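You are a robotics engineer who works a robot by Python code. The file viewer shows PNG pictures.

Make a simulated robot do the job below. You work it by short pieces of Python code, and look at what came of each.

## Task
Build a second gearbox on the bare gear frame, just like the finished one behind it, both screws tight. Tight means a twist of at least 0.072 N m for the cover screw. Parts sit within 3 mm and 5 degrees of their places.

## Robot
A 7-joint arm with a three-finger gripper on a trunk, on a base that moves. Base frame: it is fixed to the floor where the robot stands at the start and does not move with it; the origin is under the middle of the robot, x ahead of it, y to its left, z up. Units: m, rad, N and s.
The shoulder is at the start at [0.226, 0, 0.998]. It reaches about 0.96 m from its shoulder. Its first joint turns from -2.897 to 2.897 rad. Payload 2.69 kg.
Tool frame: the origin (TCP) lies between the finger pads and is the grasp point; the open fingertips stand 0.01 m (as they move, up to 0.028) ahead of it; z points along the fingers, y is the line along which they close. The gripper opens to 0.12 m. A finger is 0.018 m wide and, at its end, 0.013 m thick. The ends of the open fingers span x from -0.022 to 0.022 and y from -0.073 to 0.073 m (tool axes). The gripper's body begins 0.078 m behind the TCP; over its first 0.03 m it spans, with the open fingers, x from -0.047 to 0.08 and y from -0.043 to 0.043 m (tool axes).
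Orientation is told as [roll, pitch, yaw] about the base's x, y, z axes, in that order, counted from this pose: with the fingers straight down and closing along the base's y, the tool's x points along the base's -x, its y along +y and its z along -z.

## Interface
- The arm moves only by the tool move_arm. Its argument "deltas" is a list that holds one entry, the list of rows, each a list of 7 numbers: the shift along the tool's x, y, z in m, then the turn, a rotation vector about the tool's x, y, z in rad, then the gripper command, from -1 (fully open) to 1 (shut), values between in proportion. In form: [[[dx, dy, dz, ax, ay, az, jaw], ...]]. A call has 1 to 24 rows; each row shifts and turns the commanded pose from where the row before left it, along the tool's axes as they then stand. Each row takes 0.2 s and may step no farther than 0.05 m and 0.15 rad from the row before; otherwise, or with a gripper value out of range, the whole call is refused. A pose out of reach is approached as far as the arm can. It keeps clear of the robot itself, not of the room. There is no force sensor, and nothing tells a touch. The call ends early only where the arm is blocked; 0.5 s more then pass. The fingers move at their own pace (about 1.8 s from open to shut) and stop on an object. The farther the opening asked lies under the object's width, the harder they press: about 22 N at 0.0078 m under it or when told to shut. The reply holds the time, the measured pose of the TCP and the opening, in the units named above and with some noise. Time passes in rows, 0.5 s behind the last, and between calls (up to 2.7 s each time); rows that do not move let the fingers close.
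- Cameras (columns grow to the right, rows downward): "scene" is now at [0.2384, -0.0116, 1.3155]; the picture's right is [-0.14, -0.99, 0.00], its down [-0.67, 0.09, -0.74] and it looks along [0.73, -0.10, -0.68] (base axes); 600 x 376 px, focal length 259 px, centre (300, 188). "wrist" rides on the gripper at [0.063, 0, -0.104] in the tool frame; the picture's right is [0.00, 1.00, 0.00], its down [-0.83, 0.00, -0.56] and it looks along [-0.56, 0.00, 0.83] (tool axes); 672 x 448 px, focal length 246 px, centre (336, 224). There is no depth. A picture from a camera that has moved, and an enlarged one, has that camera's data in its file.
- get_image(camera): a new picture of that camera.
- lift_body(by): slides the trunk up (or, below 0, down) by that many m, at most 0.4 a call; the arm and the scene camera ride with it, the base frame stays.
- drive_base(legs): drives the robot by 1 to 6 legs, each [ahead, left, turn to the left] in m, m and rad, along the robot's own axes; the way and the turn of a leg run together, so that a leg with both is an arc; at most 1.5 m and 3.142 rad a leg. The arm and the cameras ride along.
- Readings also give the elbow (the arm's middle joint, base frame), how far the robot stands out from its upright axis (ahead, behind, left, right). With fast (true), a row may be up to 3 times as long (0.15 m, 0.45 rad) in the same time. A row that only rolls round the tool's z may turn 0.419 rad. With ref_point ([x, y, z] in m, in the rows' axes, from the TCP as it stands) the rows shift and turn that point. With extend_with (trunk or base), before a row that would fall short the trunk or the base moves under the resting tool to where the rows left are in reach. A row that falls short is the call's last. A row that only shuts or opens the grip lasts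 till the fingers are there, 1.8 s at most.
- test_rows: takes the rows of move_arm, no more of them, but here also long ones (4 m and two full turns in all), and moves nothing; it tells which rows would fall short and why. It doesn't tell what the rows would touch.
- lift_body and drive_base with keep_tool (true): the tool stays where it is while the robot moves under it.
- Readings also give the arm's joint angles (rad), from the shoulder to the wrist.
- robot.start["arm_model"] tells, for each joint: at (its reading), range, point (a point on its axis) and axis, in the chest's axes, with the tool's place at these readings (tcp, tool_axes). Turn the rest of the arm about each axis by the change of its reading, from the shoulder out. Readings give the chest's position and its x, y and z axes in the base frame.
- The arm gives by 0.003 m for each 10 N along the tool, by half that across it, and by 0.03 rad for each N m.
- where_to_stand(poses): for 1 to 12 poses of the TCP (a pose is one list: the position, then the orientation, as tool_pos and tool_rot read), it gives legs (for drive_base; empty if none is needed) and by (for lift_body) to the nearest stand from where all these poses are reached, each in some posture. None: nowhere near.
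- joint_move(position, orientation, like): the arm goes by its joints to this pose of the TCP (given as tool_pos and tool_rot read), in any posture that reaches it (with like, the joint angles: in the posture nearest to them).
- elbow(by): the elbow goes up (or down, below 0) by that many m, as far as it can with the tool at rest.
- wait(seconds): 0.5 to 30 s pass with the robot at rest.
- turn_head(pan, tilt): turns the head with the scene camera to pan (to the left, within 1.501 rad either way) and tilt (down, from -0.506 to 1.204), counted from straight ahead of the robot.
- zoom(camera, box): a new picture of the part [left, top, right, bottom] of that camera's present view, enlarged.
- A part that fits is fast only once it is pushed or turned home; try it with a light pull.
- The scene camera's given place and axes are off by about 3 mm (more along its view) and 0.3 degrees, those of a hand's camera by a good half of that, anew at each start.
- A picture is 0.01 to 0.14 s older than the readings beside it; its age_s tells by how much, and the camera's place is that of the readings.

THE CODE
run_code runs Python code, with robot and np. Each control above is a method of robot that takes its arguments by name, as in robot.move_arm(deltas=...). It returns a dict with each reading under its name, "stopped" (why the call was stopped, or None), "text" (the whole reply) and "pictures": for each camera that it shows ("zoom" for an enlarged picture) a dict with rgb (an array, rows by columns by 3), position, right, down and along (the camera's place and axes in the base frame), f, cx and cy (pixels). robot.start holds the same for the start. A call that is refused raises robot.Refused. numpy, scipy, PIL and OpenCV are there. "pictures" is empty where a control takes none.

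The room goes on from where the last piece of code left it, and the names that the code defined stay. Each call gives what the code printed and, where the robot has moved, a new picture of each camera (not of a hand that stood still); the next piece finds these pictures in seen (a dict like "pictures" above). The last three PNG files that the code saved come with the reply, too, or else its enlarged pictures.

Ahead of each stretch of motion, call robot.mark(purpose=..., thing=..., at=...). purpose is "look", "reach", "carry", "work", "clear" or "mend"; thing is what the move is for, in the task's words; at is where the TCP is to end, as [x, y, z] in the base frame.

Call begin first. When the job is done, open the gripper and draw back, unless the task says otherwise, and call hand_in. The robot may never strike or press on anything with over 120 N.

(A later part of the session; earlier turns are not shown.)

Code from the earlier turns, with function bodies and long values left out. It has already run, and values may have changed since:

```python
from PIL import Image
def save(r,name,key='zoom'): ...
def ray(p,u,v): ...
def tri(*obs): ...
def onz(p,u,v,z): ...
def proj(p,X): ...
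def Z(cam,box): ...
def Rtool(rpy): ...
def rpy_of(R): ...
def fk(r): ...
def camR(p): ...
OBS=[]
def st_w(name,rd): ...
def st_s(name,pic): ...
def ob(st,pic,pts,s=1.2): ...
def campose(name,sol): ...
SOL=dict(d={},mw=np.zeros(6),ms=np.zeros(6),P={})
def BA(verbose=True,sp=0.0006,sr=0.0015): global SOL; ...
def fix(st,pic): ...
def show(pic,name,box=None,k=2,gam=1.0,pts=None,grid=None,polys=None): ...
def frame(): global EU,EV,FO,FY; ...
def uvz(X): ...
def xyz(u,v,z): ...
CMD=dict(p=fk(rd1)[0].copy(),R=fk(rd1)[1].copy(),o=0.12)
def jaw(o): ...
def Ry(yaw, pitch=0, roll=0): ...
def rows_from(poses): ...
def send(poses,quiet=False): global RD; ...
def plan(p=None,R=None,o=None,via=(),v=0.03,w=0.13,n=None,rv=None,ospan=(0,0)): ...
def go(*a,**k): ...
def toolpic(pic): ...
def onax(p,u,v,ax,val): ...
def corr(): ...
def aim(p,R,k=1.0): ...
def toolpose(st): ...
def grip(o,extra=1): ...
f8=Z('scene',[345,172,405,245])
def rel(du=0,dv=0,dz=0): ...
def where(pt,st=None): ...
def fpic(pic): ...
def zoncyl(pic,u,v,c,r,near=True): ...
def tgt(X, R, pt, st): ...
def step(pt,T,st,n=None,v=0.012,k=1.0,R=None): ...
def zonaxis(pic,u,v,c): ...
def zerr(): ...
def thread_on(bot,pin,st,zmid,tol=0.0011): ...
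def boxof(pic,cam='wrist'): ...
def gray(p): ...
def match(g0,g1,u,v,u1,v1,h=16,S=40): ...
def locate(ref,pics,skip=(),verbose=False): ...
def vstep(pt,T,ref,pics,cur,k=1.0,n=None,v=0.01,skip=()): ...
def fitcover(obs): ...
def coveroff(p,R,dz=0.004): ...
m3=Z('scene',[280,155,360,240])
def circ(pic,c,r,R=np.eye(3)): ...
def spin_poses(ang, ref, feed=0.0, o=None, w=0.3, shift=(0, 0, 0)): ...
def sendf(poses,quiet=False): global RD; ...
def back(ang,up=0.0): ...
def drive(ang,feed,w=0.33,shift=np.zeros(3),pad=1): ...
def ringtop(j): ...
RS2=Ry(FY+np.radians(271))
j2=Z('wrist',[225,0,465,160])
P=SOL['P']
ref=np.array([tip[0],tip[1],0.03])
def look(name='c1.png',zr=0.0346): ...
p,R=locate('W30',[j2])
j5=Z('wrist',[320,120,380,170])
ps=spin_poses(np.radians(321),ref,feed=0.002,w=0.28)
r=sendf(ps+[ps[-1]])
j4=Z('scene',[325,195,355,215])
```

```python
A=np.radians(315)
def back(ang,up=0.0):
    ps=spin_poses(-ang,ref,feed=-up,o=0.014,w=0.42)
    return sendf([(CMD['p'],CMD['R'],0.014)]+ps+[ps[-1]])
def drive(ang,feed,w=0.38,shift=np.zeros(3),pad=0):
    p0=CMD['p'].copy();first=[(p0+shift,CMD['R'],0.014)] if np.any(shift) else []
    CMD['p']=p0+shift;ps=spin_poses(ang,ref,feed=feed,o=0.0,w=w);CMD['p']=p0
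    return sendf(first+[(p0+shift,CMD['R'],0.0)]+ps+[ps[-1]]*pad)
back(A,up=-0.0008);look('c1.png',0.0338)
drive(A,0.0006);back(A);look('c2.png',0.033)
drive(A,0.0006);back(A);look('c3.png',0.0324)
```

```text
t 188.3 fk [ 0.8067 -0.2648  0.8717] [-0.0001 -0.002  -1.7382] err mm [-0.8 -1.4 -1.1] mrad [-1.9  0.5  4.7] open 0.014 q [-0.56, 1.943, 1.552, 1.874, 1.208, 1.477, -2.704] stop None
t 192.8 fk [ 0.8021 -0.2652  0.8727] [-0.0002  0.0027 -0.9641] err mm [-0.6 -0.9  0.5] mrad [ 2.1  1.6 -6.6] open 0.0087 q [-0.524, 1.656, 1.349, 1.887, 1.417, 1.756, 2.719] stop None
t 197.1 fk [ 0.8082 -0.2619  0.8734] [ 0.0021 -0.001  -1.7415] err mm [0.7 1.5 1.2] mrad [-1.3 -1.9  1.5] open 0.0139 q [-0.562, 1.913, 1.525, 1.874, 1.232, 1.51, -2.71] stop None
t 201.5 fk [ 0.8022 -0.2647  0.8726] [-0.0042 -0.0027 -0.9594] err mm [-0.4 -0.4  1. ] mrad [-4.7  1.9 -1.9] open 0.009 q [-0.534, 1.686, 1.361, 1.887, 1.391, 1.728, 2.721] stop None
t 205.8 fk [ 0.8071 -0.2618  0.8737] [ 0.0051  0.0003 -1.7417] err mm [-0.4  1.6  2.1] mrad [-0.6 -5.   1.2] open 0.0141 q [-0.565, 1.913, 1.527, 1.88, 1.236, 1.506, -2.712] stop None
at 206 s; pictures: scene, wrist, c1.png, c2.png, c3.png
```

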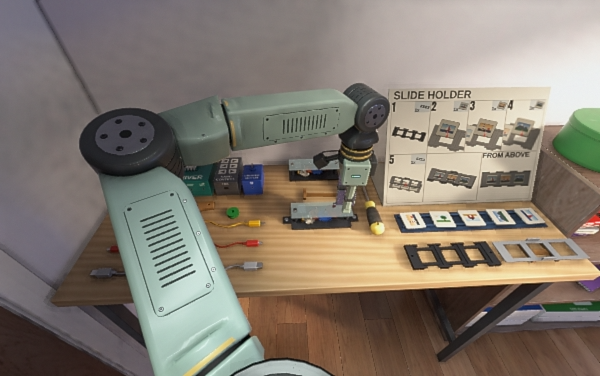

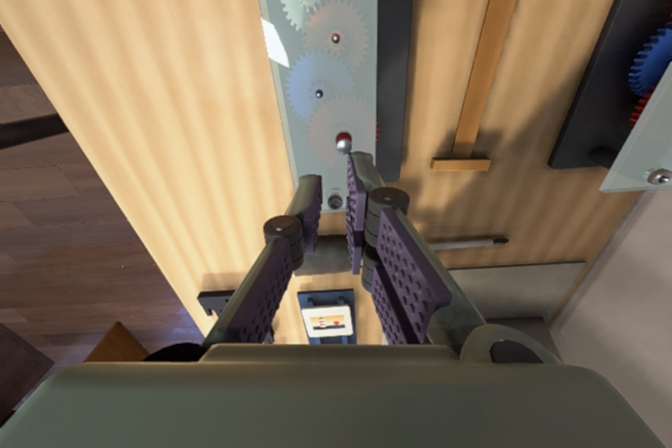

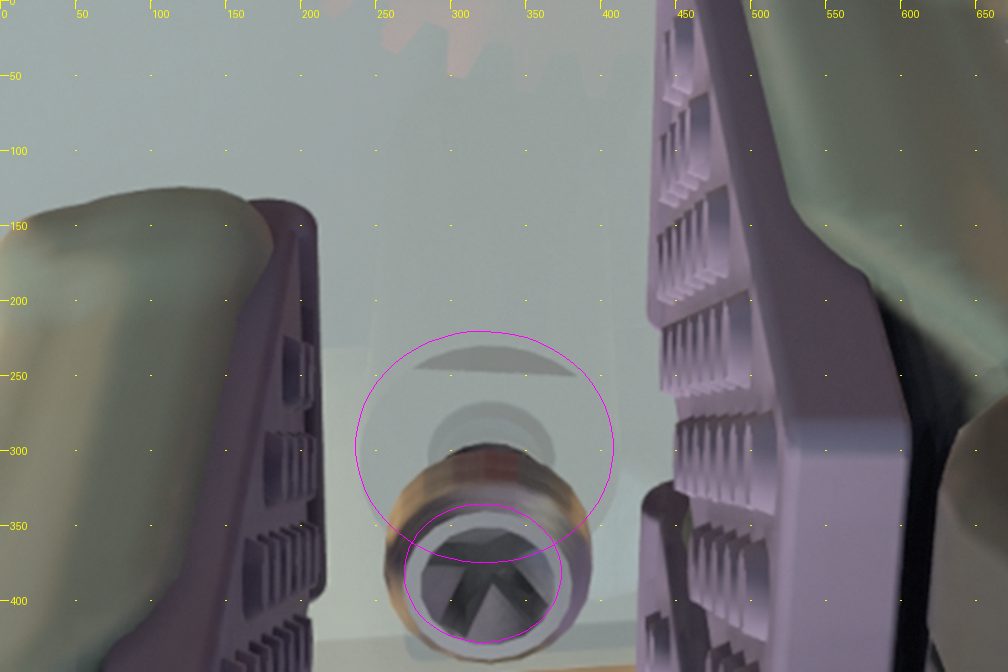

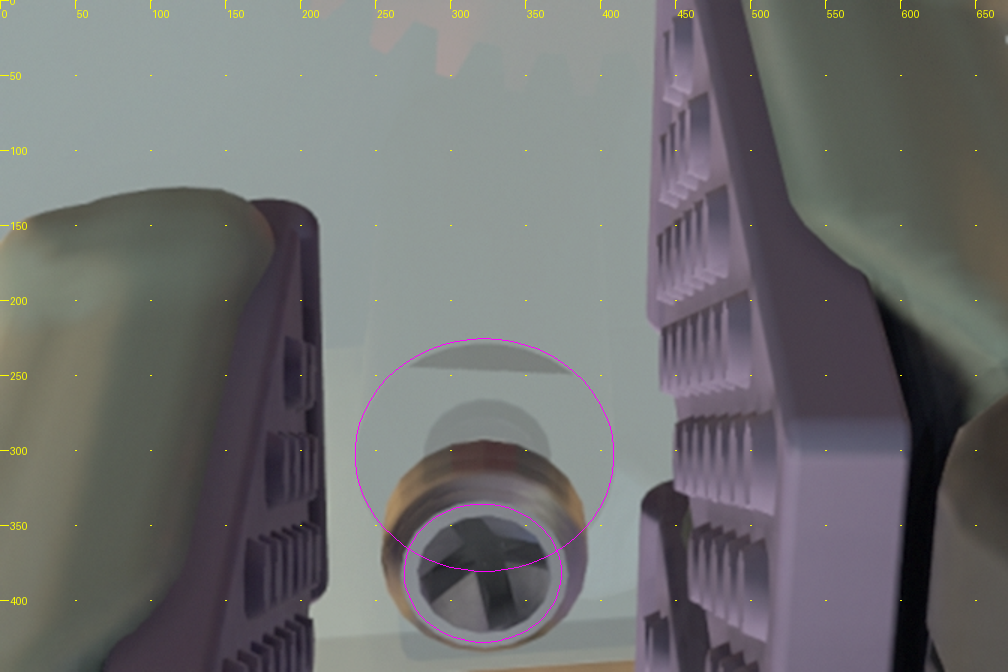

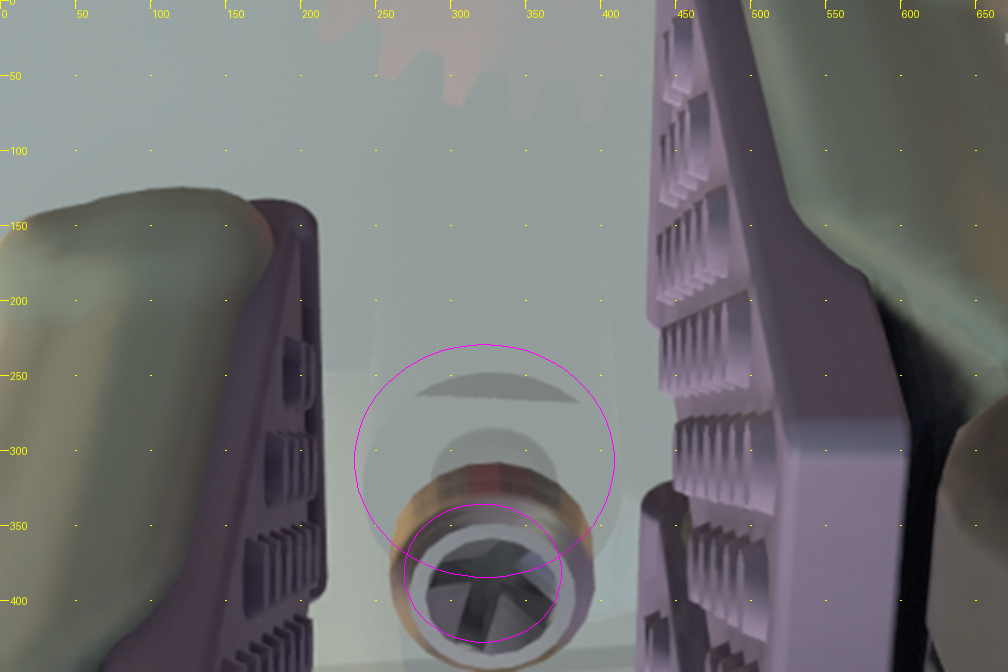

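```python
drive(A,0.0005,shift=CMD['R']@np.array([-0.0005,0.0002,0]));back(A,up=0.0005);look('c1.png',0.0324)
drive(A,0.0004,shift=np.array([0,0,-0.0005]));back(A,up=0.0008);look('c2.png',0.0324)
p,R=locate('W30',[j2]);print(p,CMD['p'],R.T@(P['postR']-p))
```

```text
t 210.4 fk [ 0.8021 -0.2654  0.8722] [-0.0038  0.0033 -0.9683] err mm [-0.7 -0.5  1.1] mrad [  0.5   5.  -10.8] open 0.009 q [-0.529, 1.677, 1.361, 1.885, 1.398, 1.737, 2.728] stop None
t 214.3 fk [ 0.8067 -0.2647  0.8734] [ 0.0044  0.0007 -1.7464] err mm [-0.9 -0.8  1.8] mrad [-0.  -4.5 -3.4] open 0.0138 q [-0.559, 1.909, 1.532, 1.878, 1.241, 1.504, -2.71] stop None
t 219.0 fk [ 0.802  -0.2657  0.8722] [-0.0039 -0.0038 -0.97  ] err mm [-0.8 -0.9  1.5] mrad [ -5.4   1.  -12.5] open 0.0089 q [-0.536, 1.682, 1.365, 1.892, 1.396, 1.724, 2.73] stop None
t 222.9 fk [ 0.8065 -0.2628  0.8743] [ 0.0025  0.0031 -1.7487] err mm [-1.1  1.1  2.7] mrad [ 2.6 -3.  -5.7] open 0.0141 q [-0.562, 1.916, 1.527, 1.876, 1.232, 1.51, -2.704] stop None
   located with 3 rms 1.16 vs fk mm [0.3 0.3 0.6]
[ 0.8066 -0.2619  0.8741] [ 0.8076 -0.2639  0.8716] [-0.0083  0.0001  0.0338]
at 223 s; pictures: scene, wrist, c1.png, c2.png
```

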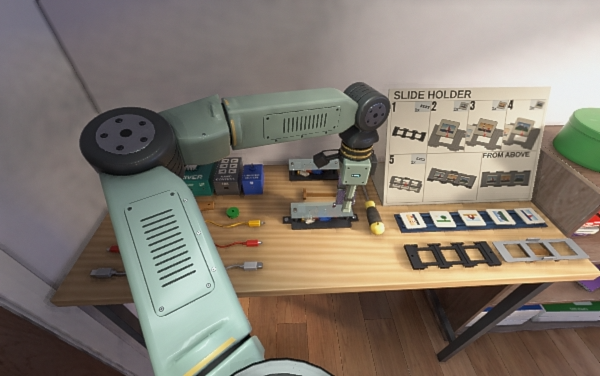

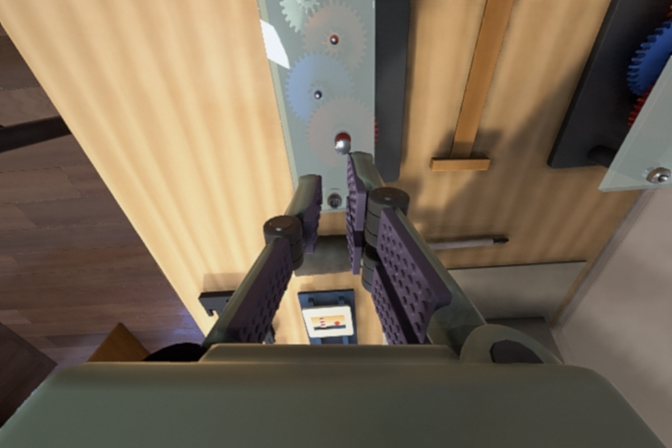

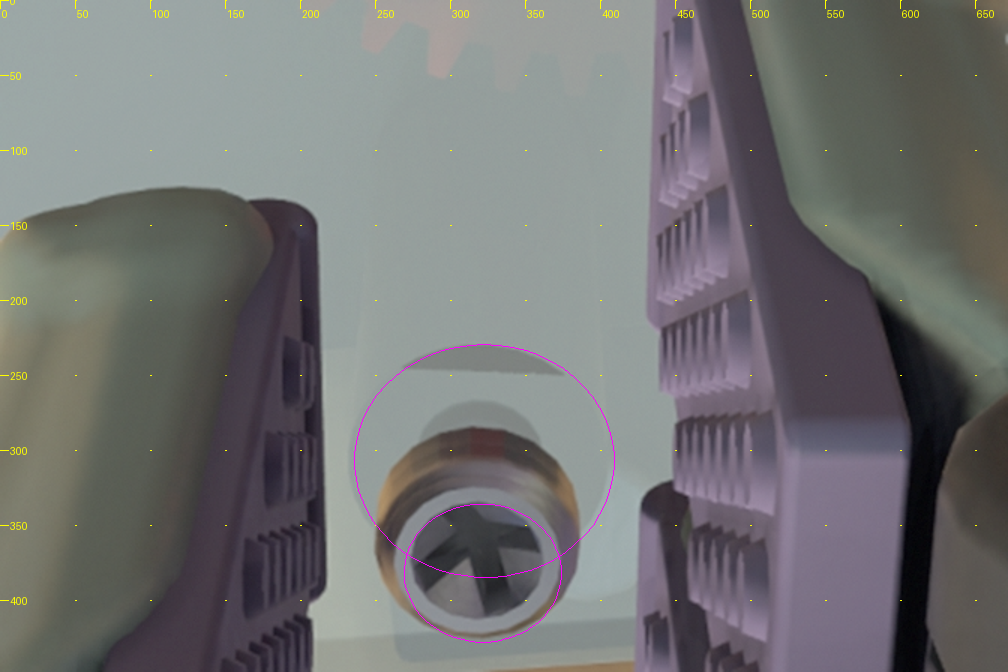

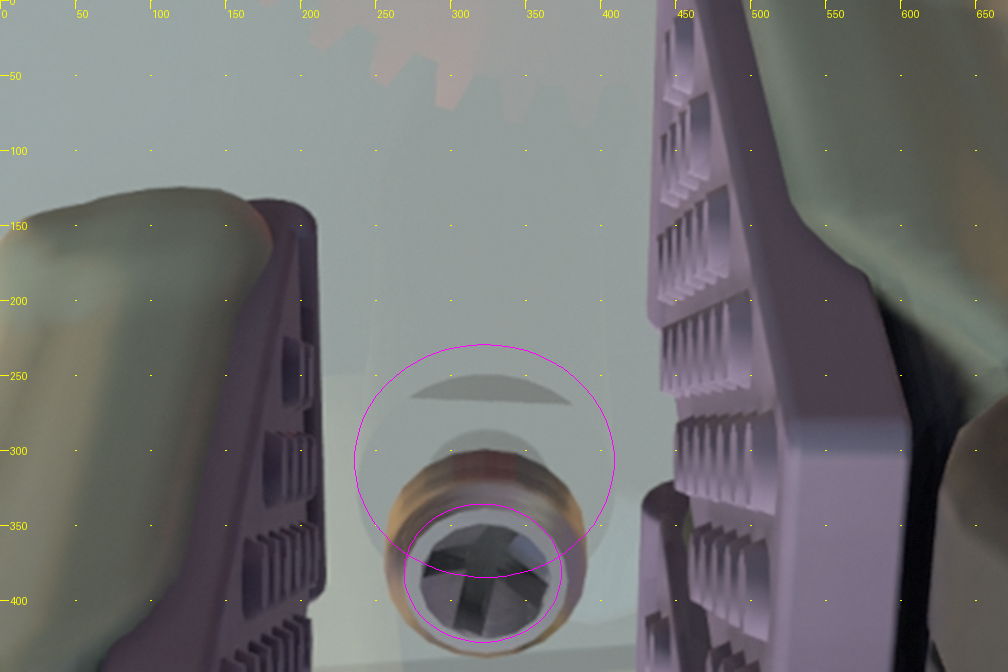

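```python
st_w('W32',RD)
n1=Z('wrist',[255,20,405,220]);n2=Z('wrist',[570,130,672,210]);n3=Z('scene',[325,195,365,222]);n0=Z('wrist',[306,160,366,210])
show(n1,'c1.png',k=2,grid=50,gam=0.8);show(n2,'c2.png',k=1.2,grid=50);show(n3,'c3.png',k=1.5,grid=50,gam=0.8)
```

```text
at 223 s; pictures: c1.png, c2.png, c3.png
```

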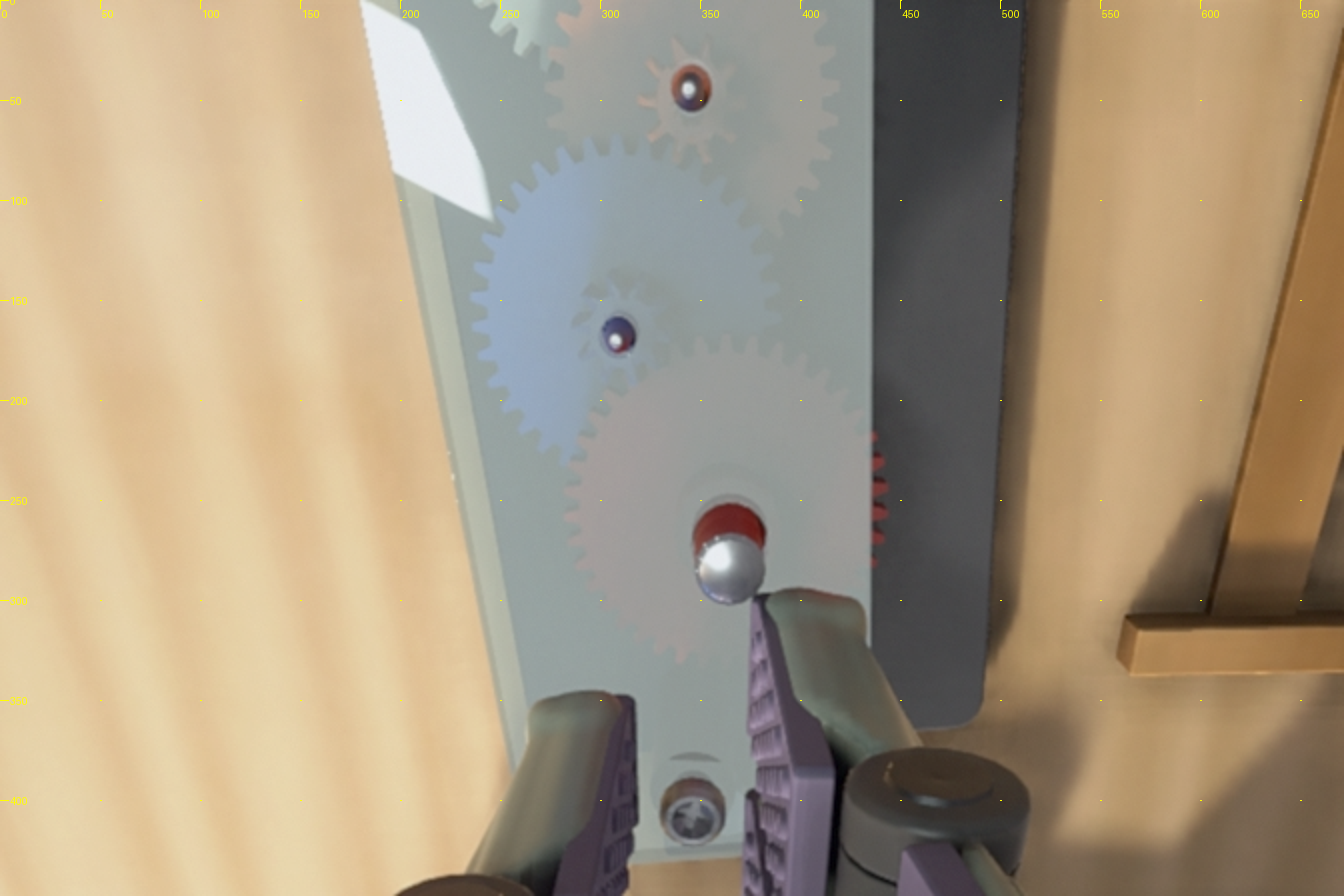

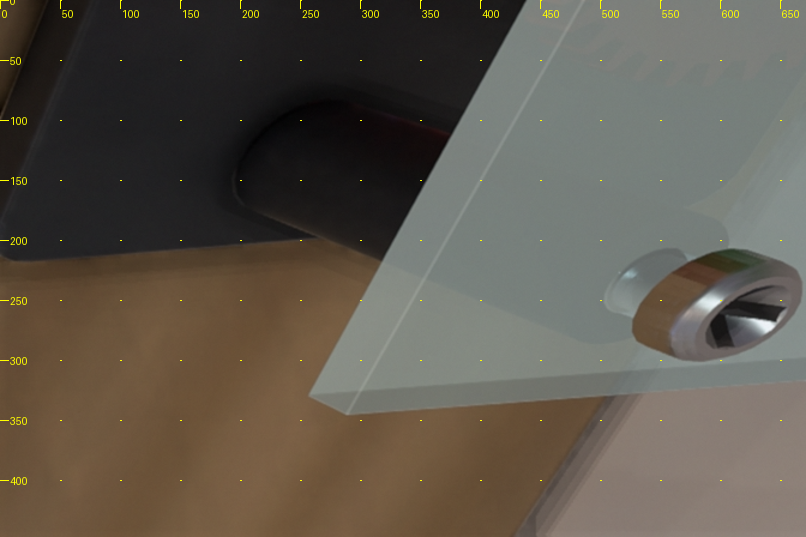

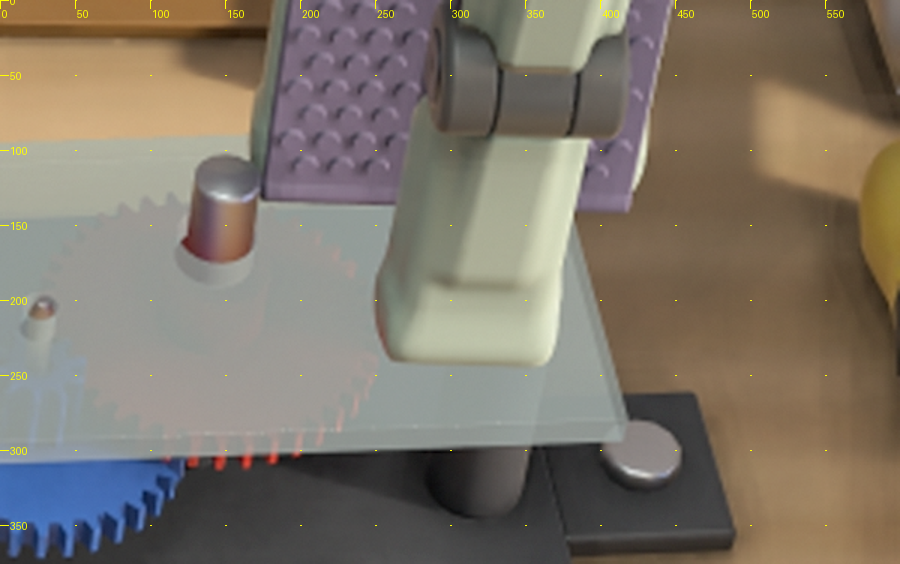

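```python
ob('W32',n1,dict(pin2=(344.5,44.5),pin3=(307.5,170),shaft=(365,285)),s=0.8);ob('W32',n0,dict(postR=(323,326)),s=2.5)
ob('W32',n2,dict(mscrewR=(622,263),mcFR=(289,345)),s=2)
st_s('S32',n3);ob('S32',n3,dict(pin3=(30,201),shaft=(152,116),boltR=(429,299)),s=2)
OBS[:]=[o for o in OBS if not(o[0]=='W1' and o[1]=='mcFL')]
BA(verbose=False,sp=0.001,sr=0.002);frame();P=SOL['P'];p,R=toolpose('W32');print(SOL['d']['W32'],p,CMD['p'],R.T@(P['postR']-p))
print('head z',zonaxis(fix('W32',n0),323,387,P['postR']),P['postR'],P['mscrewR'])
S=fix('S32',n3);print([proj(S,p+R@np.array([x,0.007,0.0272])).round(1) for x in (0.022,-0.022)],'seen (175,133) (419,141)')
```

```text
rms 0.49653387046380754 mw [ 0.0011  0.0004  0.0002 -0.003  -0.001  -0.0025] ms [ 0.0005  0.0007 -0.002  -0.0002  0.0063 -0.005 ]
  bad W1 mcFR [-0.2132  5.1588]
[ 0.0002  0.0007 -0.0007  0.0002  0.0012  0.0024] [ 0.8067 -0.2621  0.8736] [ 0.8076 -0.2639  0.8716] [-0.0082 -0.0001  0.0332]
head z (np.float64(0.848895368456698), np.float64(3.565527394211104e-05)) [ 0.8052 -0.27    0.8404] [ 0.9897 -0.2854  0.8477]
[array([173.1, 138.2]), array([419.2, 146.1])] seen (175,133) (419,141)
at 223 s; pictures: none, as the robot has not moved
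```

```python
p1=CMD['p']+CMD['R']@np.array([-0.0013,0.0001,0.0018])
send([(p1,CMD['R'],0.014),(p1,CMD['R'],0.0)],quiet=True);jC=Z('wrist',[322,190,346,210])
ps=spin_poses(np.radians(200),ref,feed=0.0001,w=0.3);sendf(ps+[ps[-1]]);look('c2.png',0.031);jD=Z('wrist',[322,190,346,210])
def pair(*js,name='c1.png'): Image.fromarray(np.hstack([(255*(j['rgb'][:,100:572]/255.)**0.6).astype(np.uint8) for j in js])).save(name)
pair(jC,jD)
```

```text
t 226.8 fk [ 0.8015 -0.2768  0.8725] [0.0021 0.0023 1.0426] err mm [-1.4  0.1  2.9] mrad [-1.   2.9 -7.1] open 0.0088 q [-0.504, 1.707, 1.384, 1.868, 1.381, 1.707, 0.709] stop None
at 227 s; pictures: scene, wrist, c2.png, c1.png
```

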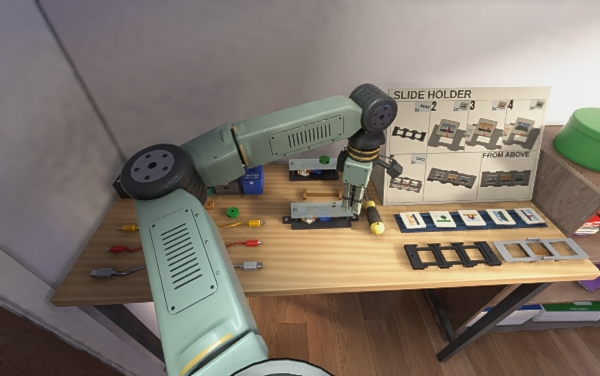

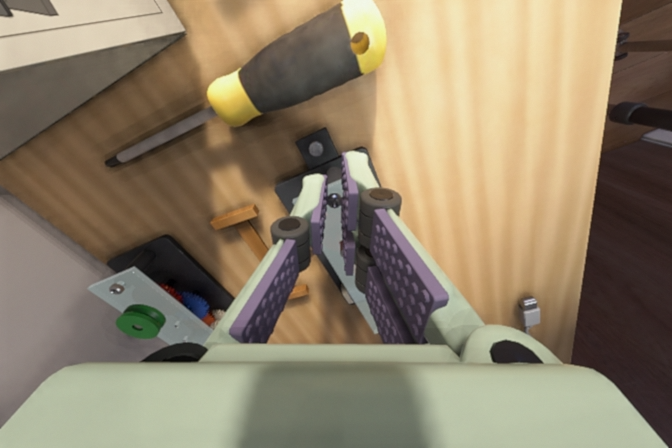

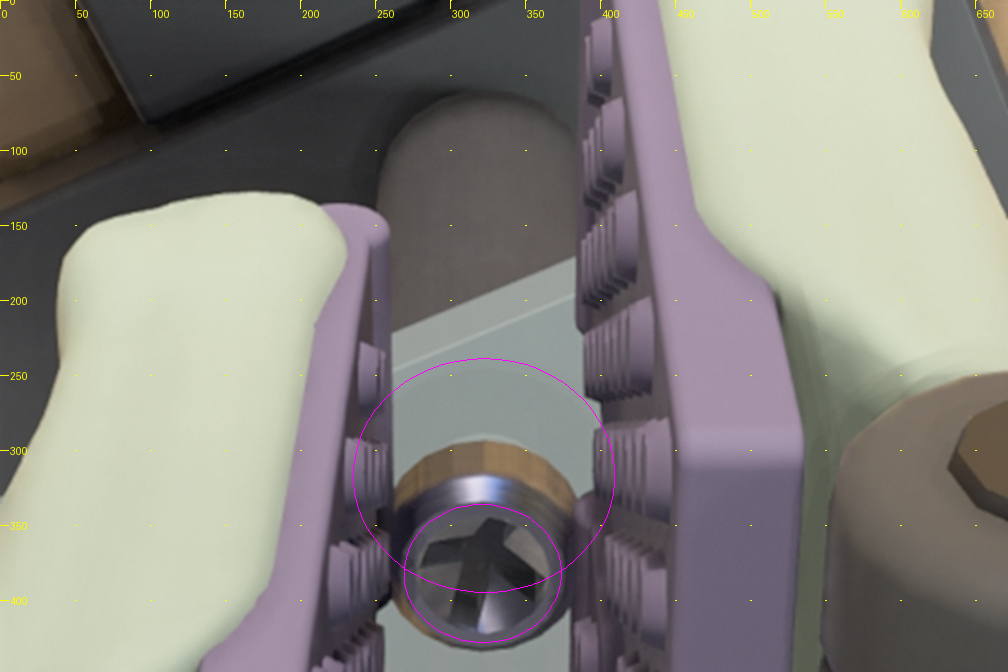

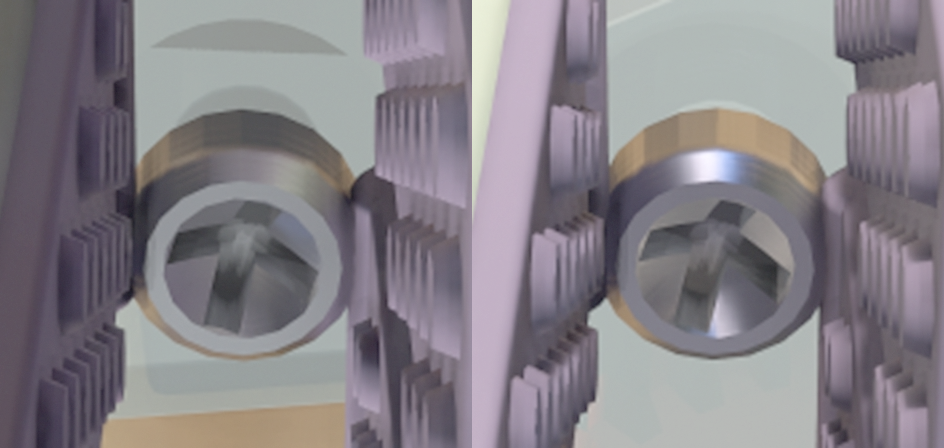

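```python
st_w('W33',RD)
sd1=Z('wrist',[90,0,400,206]);sd2=Z('wrist',[95,135,155,175]);sd3=Z('scene',[345,172,405,245])
ps=spin_poses(np.radians(115),ref,feed=0.0001,w=0.2);sendf(ps+[ps[-1]]);jE=Z('wrist',[322,190,346,210])
pair(jD,jE)
show(sd1,'c2.png',k=2,grid=50);show(sd2,'c3.png',k=1.2,grid=50,gam=0.6)
```

```text
t 229.5 fk [ 0.8013 -0.2647  0.8724] [ 0.0008  0.005  -0.9634] err mm [-1.4  1.4  2.9] mrad [ 4.5  2.2 -5.9] open 0.0088 q [-0.531, 1.695, 1.372, 1.887, 1.388, 1.724, 2.723] stop None
at 230 s; pictures: scene, wrist, c1.png, c2.png, c3.png
```

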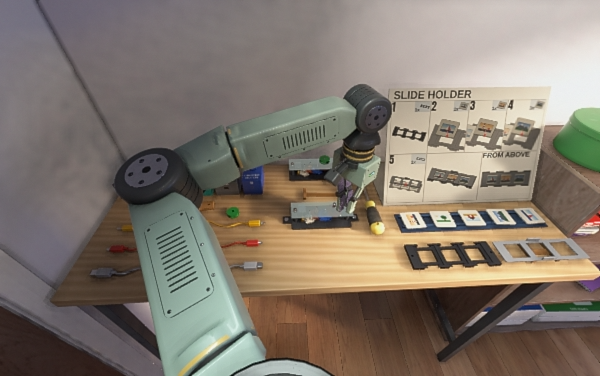

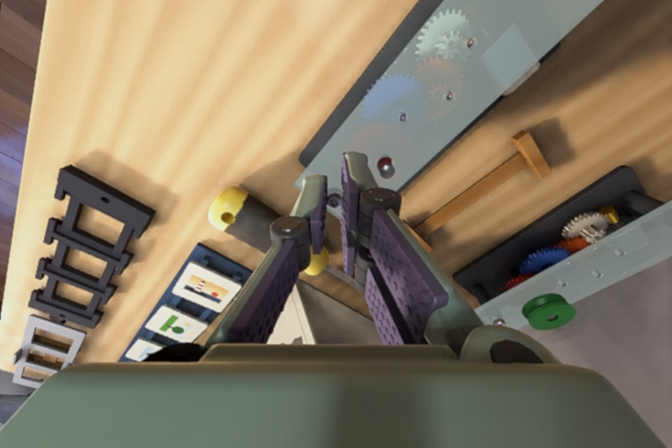

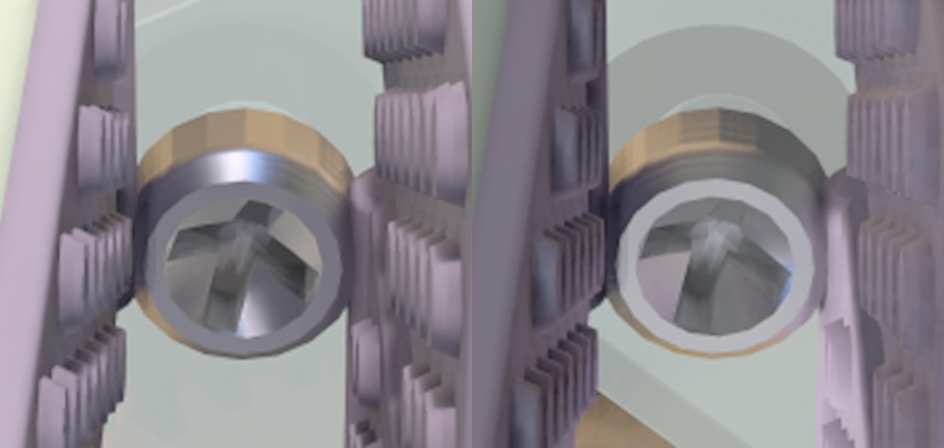

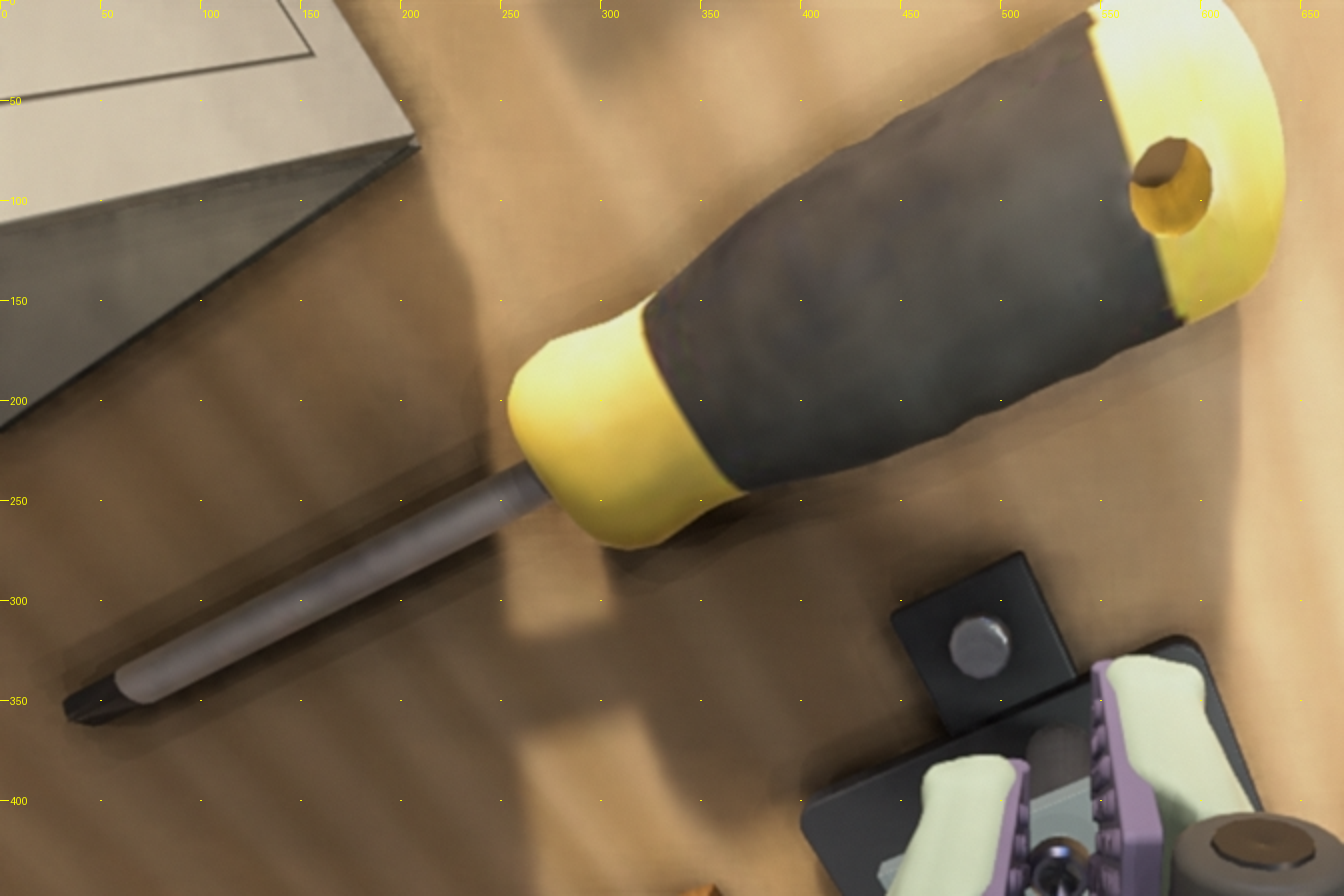

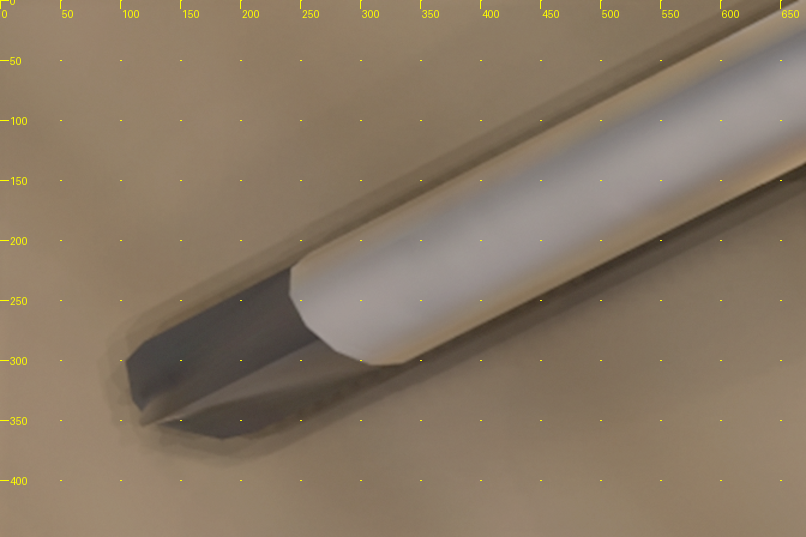

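```python
p1=rel(0,0,0.0012);ps0=[(p1,CMD['R'],0.0),(p1,CMD['R'],0.014)];CMDp=CMD['p'].copy();CMD['p']=p1
ps=spin_poses(-np.radians(190),ref,o=0.014,w=0.42);CMD['p']=CMDp
sendf(ps0+ps+[ps[-1]]);look('c2.png',0.032)
p1=rel(0,0,-0.001)
send([(p1,CMD['R'],0.014),(p1,CMD['R'],0.0)],quiet=True);jC=Z('wrist',[322,190,346,210])
ps=spin_poses(np.radians(140),ref,feed=0.0002,w=0.25);sendf(ps+[ps[-1]]);jD=Z('wrist',[322,190,346,210])
pair(jC,jD);print(jD['f'])
```

```text
t 232.4 fk [ 0.8093 -0.2761  0.8744] [ 0.0009 -0.0026  2.3571] err mm [-1.3 -0.   3.6] mrad [ 1.2  2.5 -1.5] open 0.0132 q [-0.522, 1.922, 1.545, 1.841, 1.223, 1.504, -0.527] stop None
t 235.9 fk [ 0.7981 -0.2707  0.8742] [-0.     -0.0054 -0.0922] err mm [-1.7  0.   4.6] mrad [-0.5 -5.3 -7.4] open 0.0001 q [-0.527, 1.721, 1.388, 1.892, 1.374, 1.693, 1.843] stop None
3941.4
at 236 s; pictures: scene, wrist, c2.png, c1.png
```

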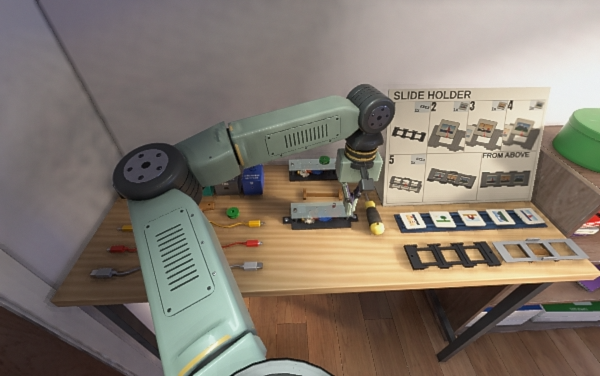

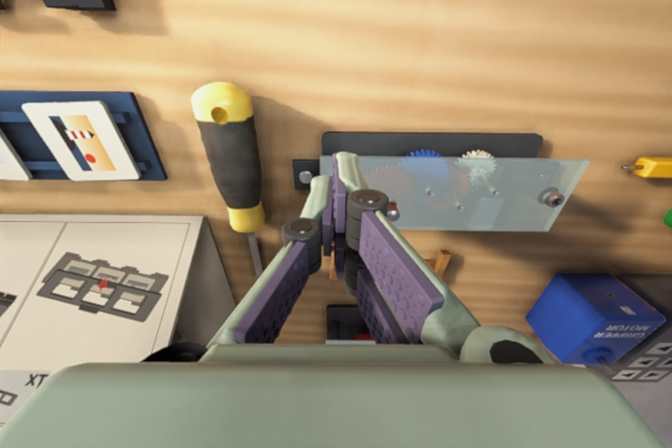

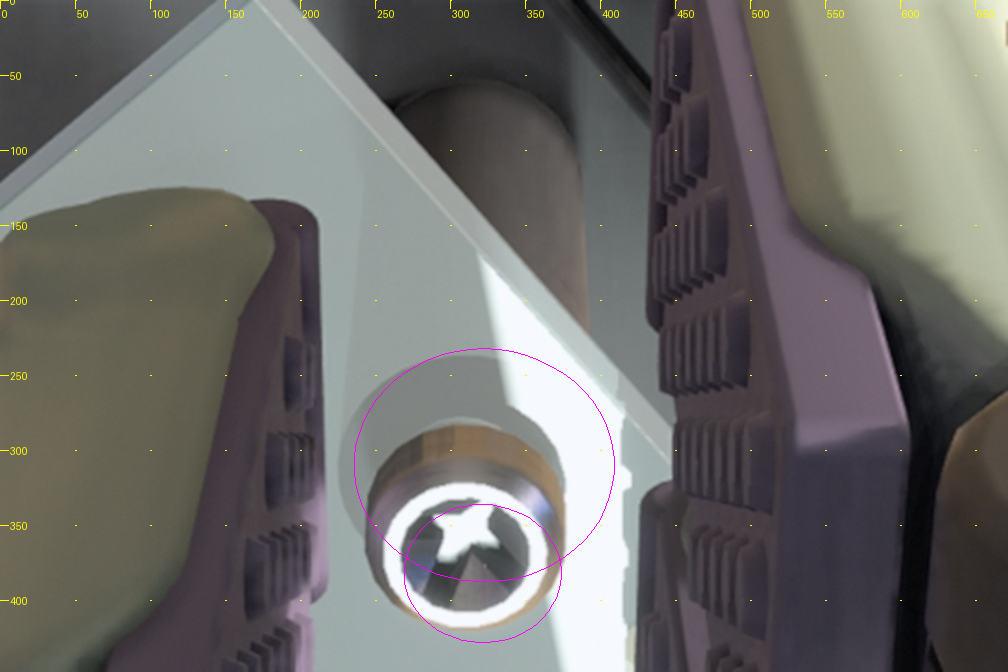

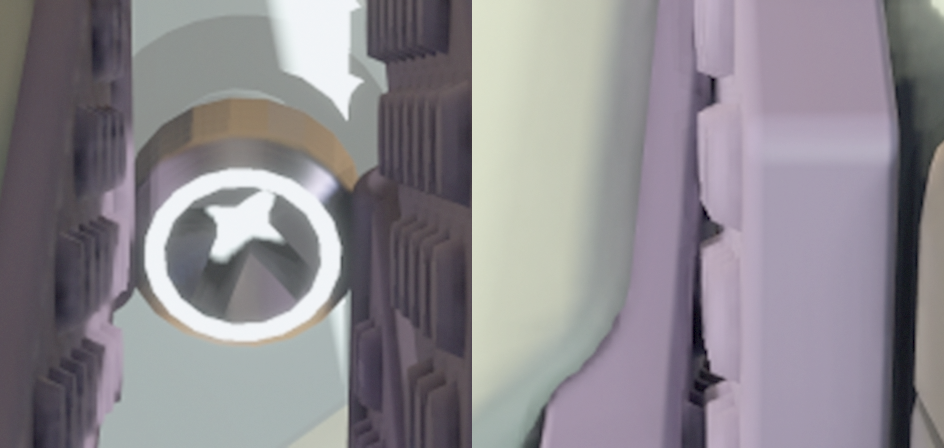

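```python
st_w('W34',RD)
sd4=Z('wrist',[90,70,400,276]);sd5=Z('scene',[350,172,400,240]);sd6=Z('wrist',[400,140,620,240])
show(sd4,'c1.png',k=2,grid=50);show(sd5,'c2.png',k=2,grid=50);show(sd6,'c3.png',k=1.5,grid=50)
```

```text
at 236 s; pictures: c1.png, c2.png, c3.png
```

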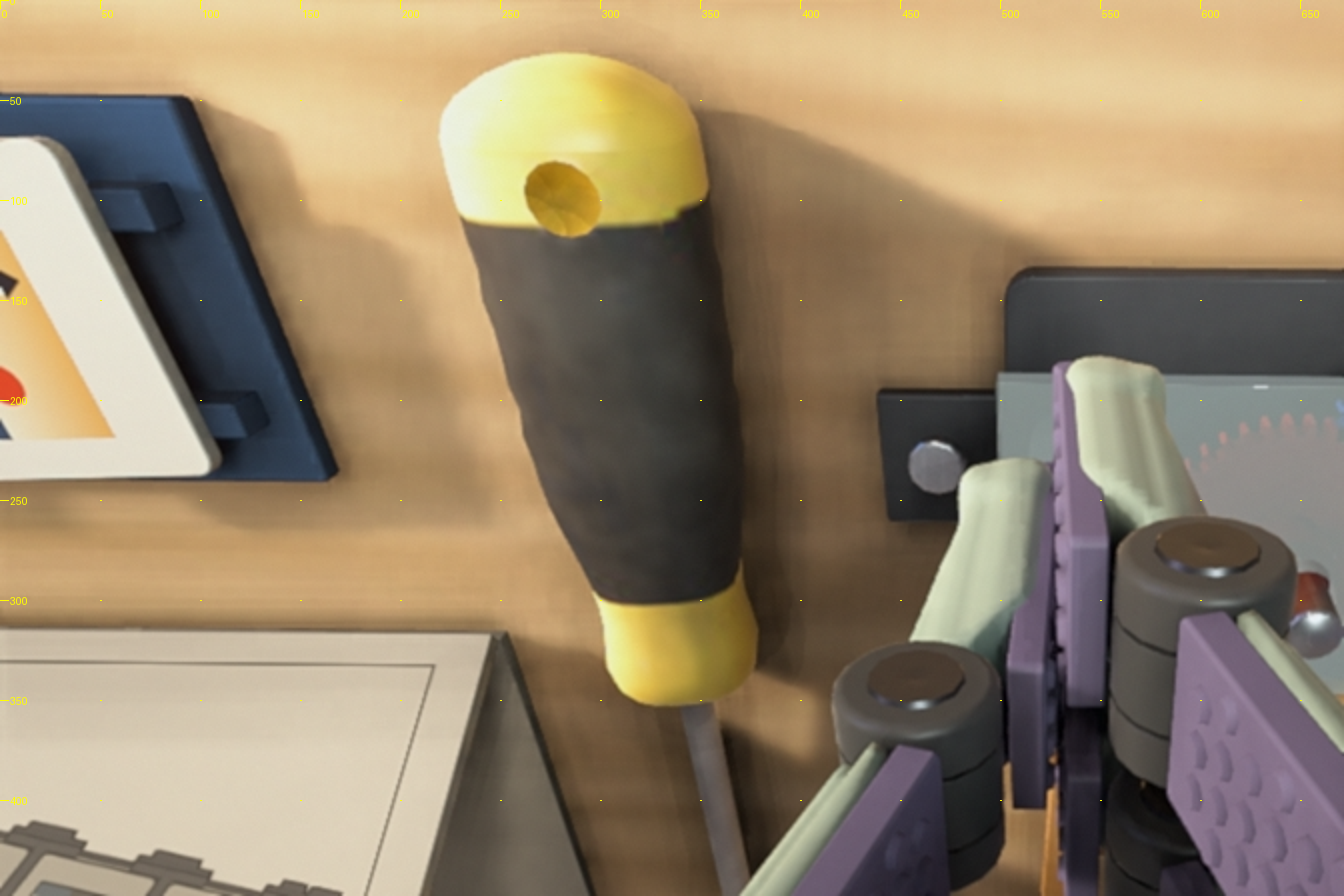

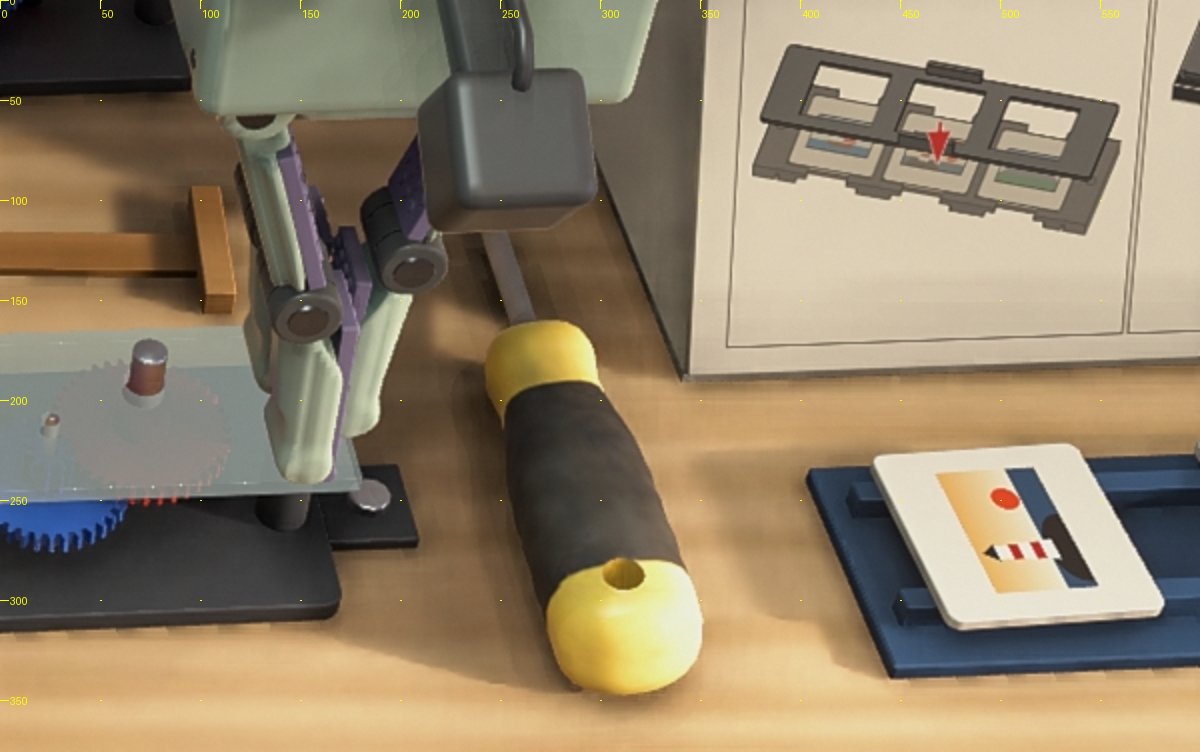

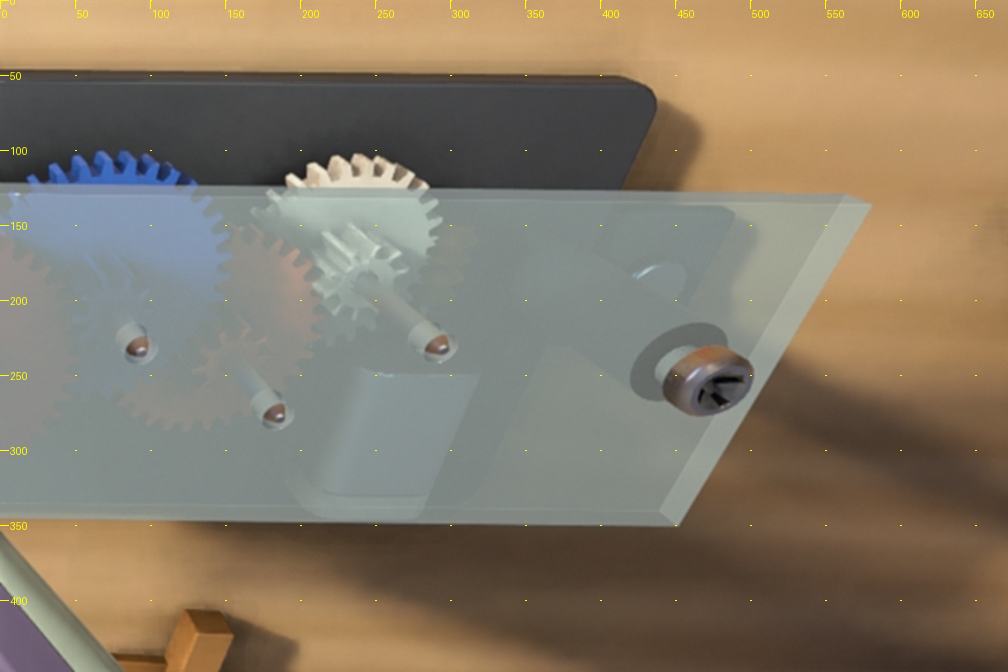

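```python
st_s('S34',sd5)
ob('W33',sd1,dict(hang=(585,93),boltR=(490,324),sdtip=(33.5,359),poster=(210,72)),s=1.2)
ob('W33',sd2,dict(sdtip=(112,347)),s=4)
ob('W34',sd4,dict(hang=(281,99),boltR=(468,233),poster=(252,316),shaft=(656,315)),s=1.2)
ob('W34',sd6,dict(pin3=(94,236),pin2=(186,280),pin1=(295,234),hdL=(480,259)))
ob('S34',sd5,dict(hang=(312,286),boltR=(186,247),poster=(343,189),pin3=(26,209),shaft=(75,175)))
ob('S1',f8,dict(sdtip=(229,42),hang=(311.5,267)))
ob('S23',m3,dict(sdtip=(482.5,111),hang=(553,303),hdL=(0,0)));OBS.pop()
BA(verbose=False,sp=0.001,sr=0.002);frame();P=SOL['P']
for k in 'hang sdtip poster'.split(): print(k,P[k],uvz(P[k]))
F1,F4,F5=fix('W33',sd1),fix('W34',sd4),fix('S34',sd5)
# shaft axis from silhouette centre lines
def plane(pic,a,b):
    o,d1=ray(pic,*a);_,d2=ray(pic,*b);n=np.cross(d1,d2);n/=np.linalg.norm(n);return n,n@o
pl=[plane(F1,(269,240),(66,343)),plane(F4,(349,352),(366,440)),plane(fix('S1',f8),(263,148),(234,56))]
def ptat(x):
    A=np.array([n[1:] for n,_ in pl]);b=np.array([c-n[0]*x for n,c in pl]);s=np.linalg.lstsq(A,b,rcond=None)[0];return np.array([x,*s])
a,b=ptat(0.85),ptat(0.92);sdir=(b-a)/np.linalg.norm(b-a);print(a,b,sdir,np.degrees(np.arctan2(sdir[1],sdir[0])))
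tipW=P['sdtip']
def rad(pic,u,v):
    o,d=ray(pic,u,v);n=np.cross(d,sdir);n/=np.linalg.norm(n);r_=(o-a)@n
    t=np.linalg.lstsq(np.array([sdir,-d,n]).T,o-a,rcond=None)[0];return round((t[0]-(tipW-a)@sdir)*1000),round(r_*1000,1)
print('W34 left',[rad(F4,*q) for q in [(220,65),(230,108),(241,150),(255,195),(272,250),(297,297),(303,330)]])
print('W34 right',[rad(F4,*q) for q in [(350,65),(354,103),(363,150),(370,200),(372,250),(371,282),(379,315)]])
print('W33',[rad(F1,*q) for q in [(543,7),(490,31),(420,74),(370,107),(327,146),(275,171),(593,161),(500,204),(430,232),(373,245),(320,274)]])
print('butt',rad(F4,283,26),rad(F1,643,80),'hang',(P['hang']-tipW)@sdir)
print('L head z',zonaxis(fix('W34',sd6),480,259,P['postL']))
```

```text
rms 0.5193655322502424 mw [ 0.0011  0.0005  0.0002 -0.003  -0.0012 -0.0028] ms [ 0.0006  0.0006 -0.0023 -0.0003  0.0063 -0.0045]
  bad W1 mcFR [-0.2219  5.1512]
  bad W34 shaft [1.4377 3.7579]
hang [ 0.7563 -0.33    0.8323] [-0.1298 -0.0436  0.8323]
sdtip [ 0.9502 -0.3586  0.8012] [-0.1418  0.152   0.8012]
poster [ 0.8358 -0.3822  0.8027] [-0.175   0.04    0.8027]
[ 0.85   -0.3452  0.8094] [ 0.92   -0.3544  0.8064] [ 0.9905 -0.1313 -0.0417] -7.551258437045444
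W34 left [(-202, np.float64(18.0)), (-192, np.float64(18.4)), (-180, np.float64(18.5)), (-167, np.float64(18.1)), (-148, np.float64(17.5)), (-129, np.float64(13.7)), (-115, np.float64(14.5))]
W34 right [(-202, np.float64(-15.0)), (-192, np.float64(-14.6)), (-178, np.float64(-15.3)), (-161, np.float64(-15.3)), (-143, np.float64(-13.6)), (-130, np.float64(-11.7)), (-116, np.float64(-12.7))]
W33 [(-194, np.float64(16.1)), (-181, np.float64(17.0)), (-162, np.float64(16.3)), (-147, np.float64(15.4)), (-132, np.float64(12.7)), (-116, np.float64(13.3)), (-195, np.float64(-16.8)), (-168, np.float64(-16.7)), (-147, np.float64(-15.6)), (-130, np.float64(-12.5)), (-111, np.float64(-13.4))]
butt (-211, np.float64(0.6)) (-212, np.float64(-5.4)) hang -0.19710113744329863
L head z (np.float64(0.8480065631584475), np.float64(4.516244179964838e-05))
at 236 s; pictures: none, as the robot has not moved
```

```python
tipW=np.array([0.9502,-0.3586,0.803]);sdir=tipW-np.array([0.7563,-0.3308,0.8165]);sdir/=np.linalg.norm(sdir)
aT=np.radians(12);sT=np.array([-np.cos(aT),0,np.sin(aT)]);gT=np.array([0,0,0.019]);LG=0.172;tipT=gT+sT*LG
def Rfrom(s_world,y_world,sT=sT):
    def tri_(s,y):
        s=s/np.linalg.norm(s);y=y-s*(y@s);y/=np.linalg.norm(y);return np.array([s,y,np.cross(s,y)]).T
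    return tri_(np.array(s_world,float),np.array(y_world,float))@tri_(sT,np.array([0,1.,0])).T
RP=Rfrom(sdir,np.cross([0,0,1],sdir));pP=tipW-RP@tipT;print(pP,rpy_of(RP))
def Ruse(phi,sT=sT): return Rfrom([0,0,-1],[np.sin(phi),-np.cos(phi),0],sT)
print(Ruse(-np.pi/2).T)
def usepose(post,phi,h,tipT=tipT,sT=sT):
    R=Ruse(phi,sT);return np.array([*P[post][:2],h])-R@tipT,R
for post in('postR','postL'):
  for a0,a1 in((-30,-120),(-75,-150)):
    seq=[(pP,RP,0.04),(pP+[0,0,0.1],RP,0.02),(*usepose(post,np.radians(a0),0.89),0.02)]+[(*usepose(post,np.radians(a),0.847),0.02) for a in np.linspace(a0,a1,10)]
    print(post,a0,a1,seq[3][0],robot.test_rows(deltas=[rows_from(seq)])['text'])
```

```text
[ 0.7777 -0.3339  0.8336] [-0.     -0.1406 -0.1424]
[[ 0.     -0.2079  0.9781]
 [-1.     -0.      0.    ]
 [ 0.     -0.9781 -0.2079]]
postR -30 -120 [ 0.7891 -0.2609  1.023 ] would fall short: row 3, 4, 5, 6 (row 3: joint 4 at its end (1 is at the shoulder); short by 0.016 m and 0.314 rad; another posture of the arm reaches the last pose; with extend_with the robot looks for a place from which the rows are in reach)
postR -75 -150 [ 0.8004 -0.2522  1.023 ] every row is in reach
postL -30 -120 [ 0.8003 -0.1293  1.023 ] would fall short: row 3, 4, 5 (row 3: joint 4 at its end (1 is at the shoulder); short by 0.011 m and 0.14 rad; another posture of the arm reaches the last pose; with extend_with the robot looks for a place from which the rows are in reach)
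postL -75 -150 [ 0.8116 -0.1206  1.023 ] would fall short: row 13 (row 13: joint 6 at its end (1 is at the shoulder); short by 0.004 m and 0.192 rad; no clear posture reaches the last pose from here; it does with the base 0.1 m ahead and 0.0 to the left; it does with the tool turned by [-0.052, -0.035, 0.262] rad about the base axes; with extend_with the robot looks for a place from which the rows are in reach)
at 236 s; pictures: scene, wrist
```

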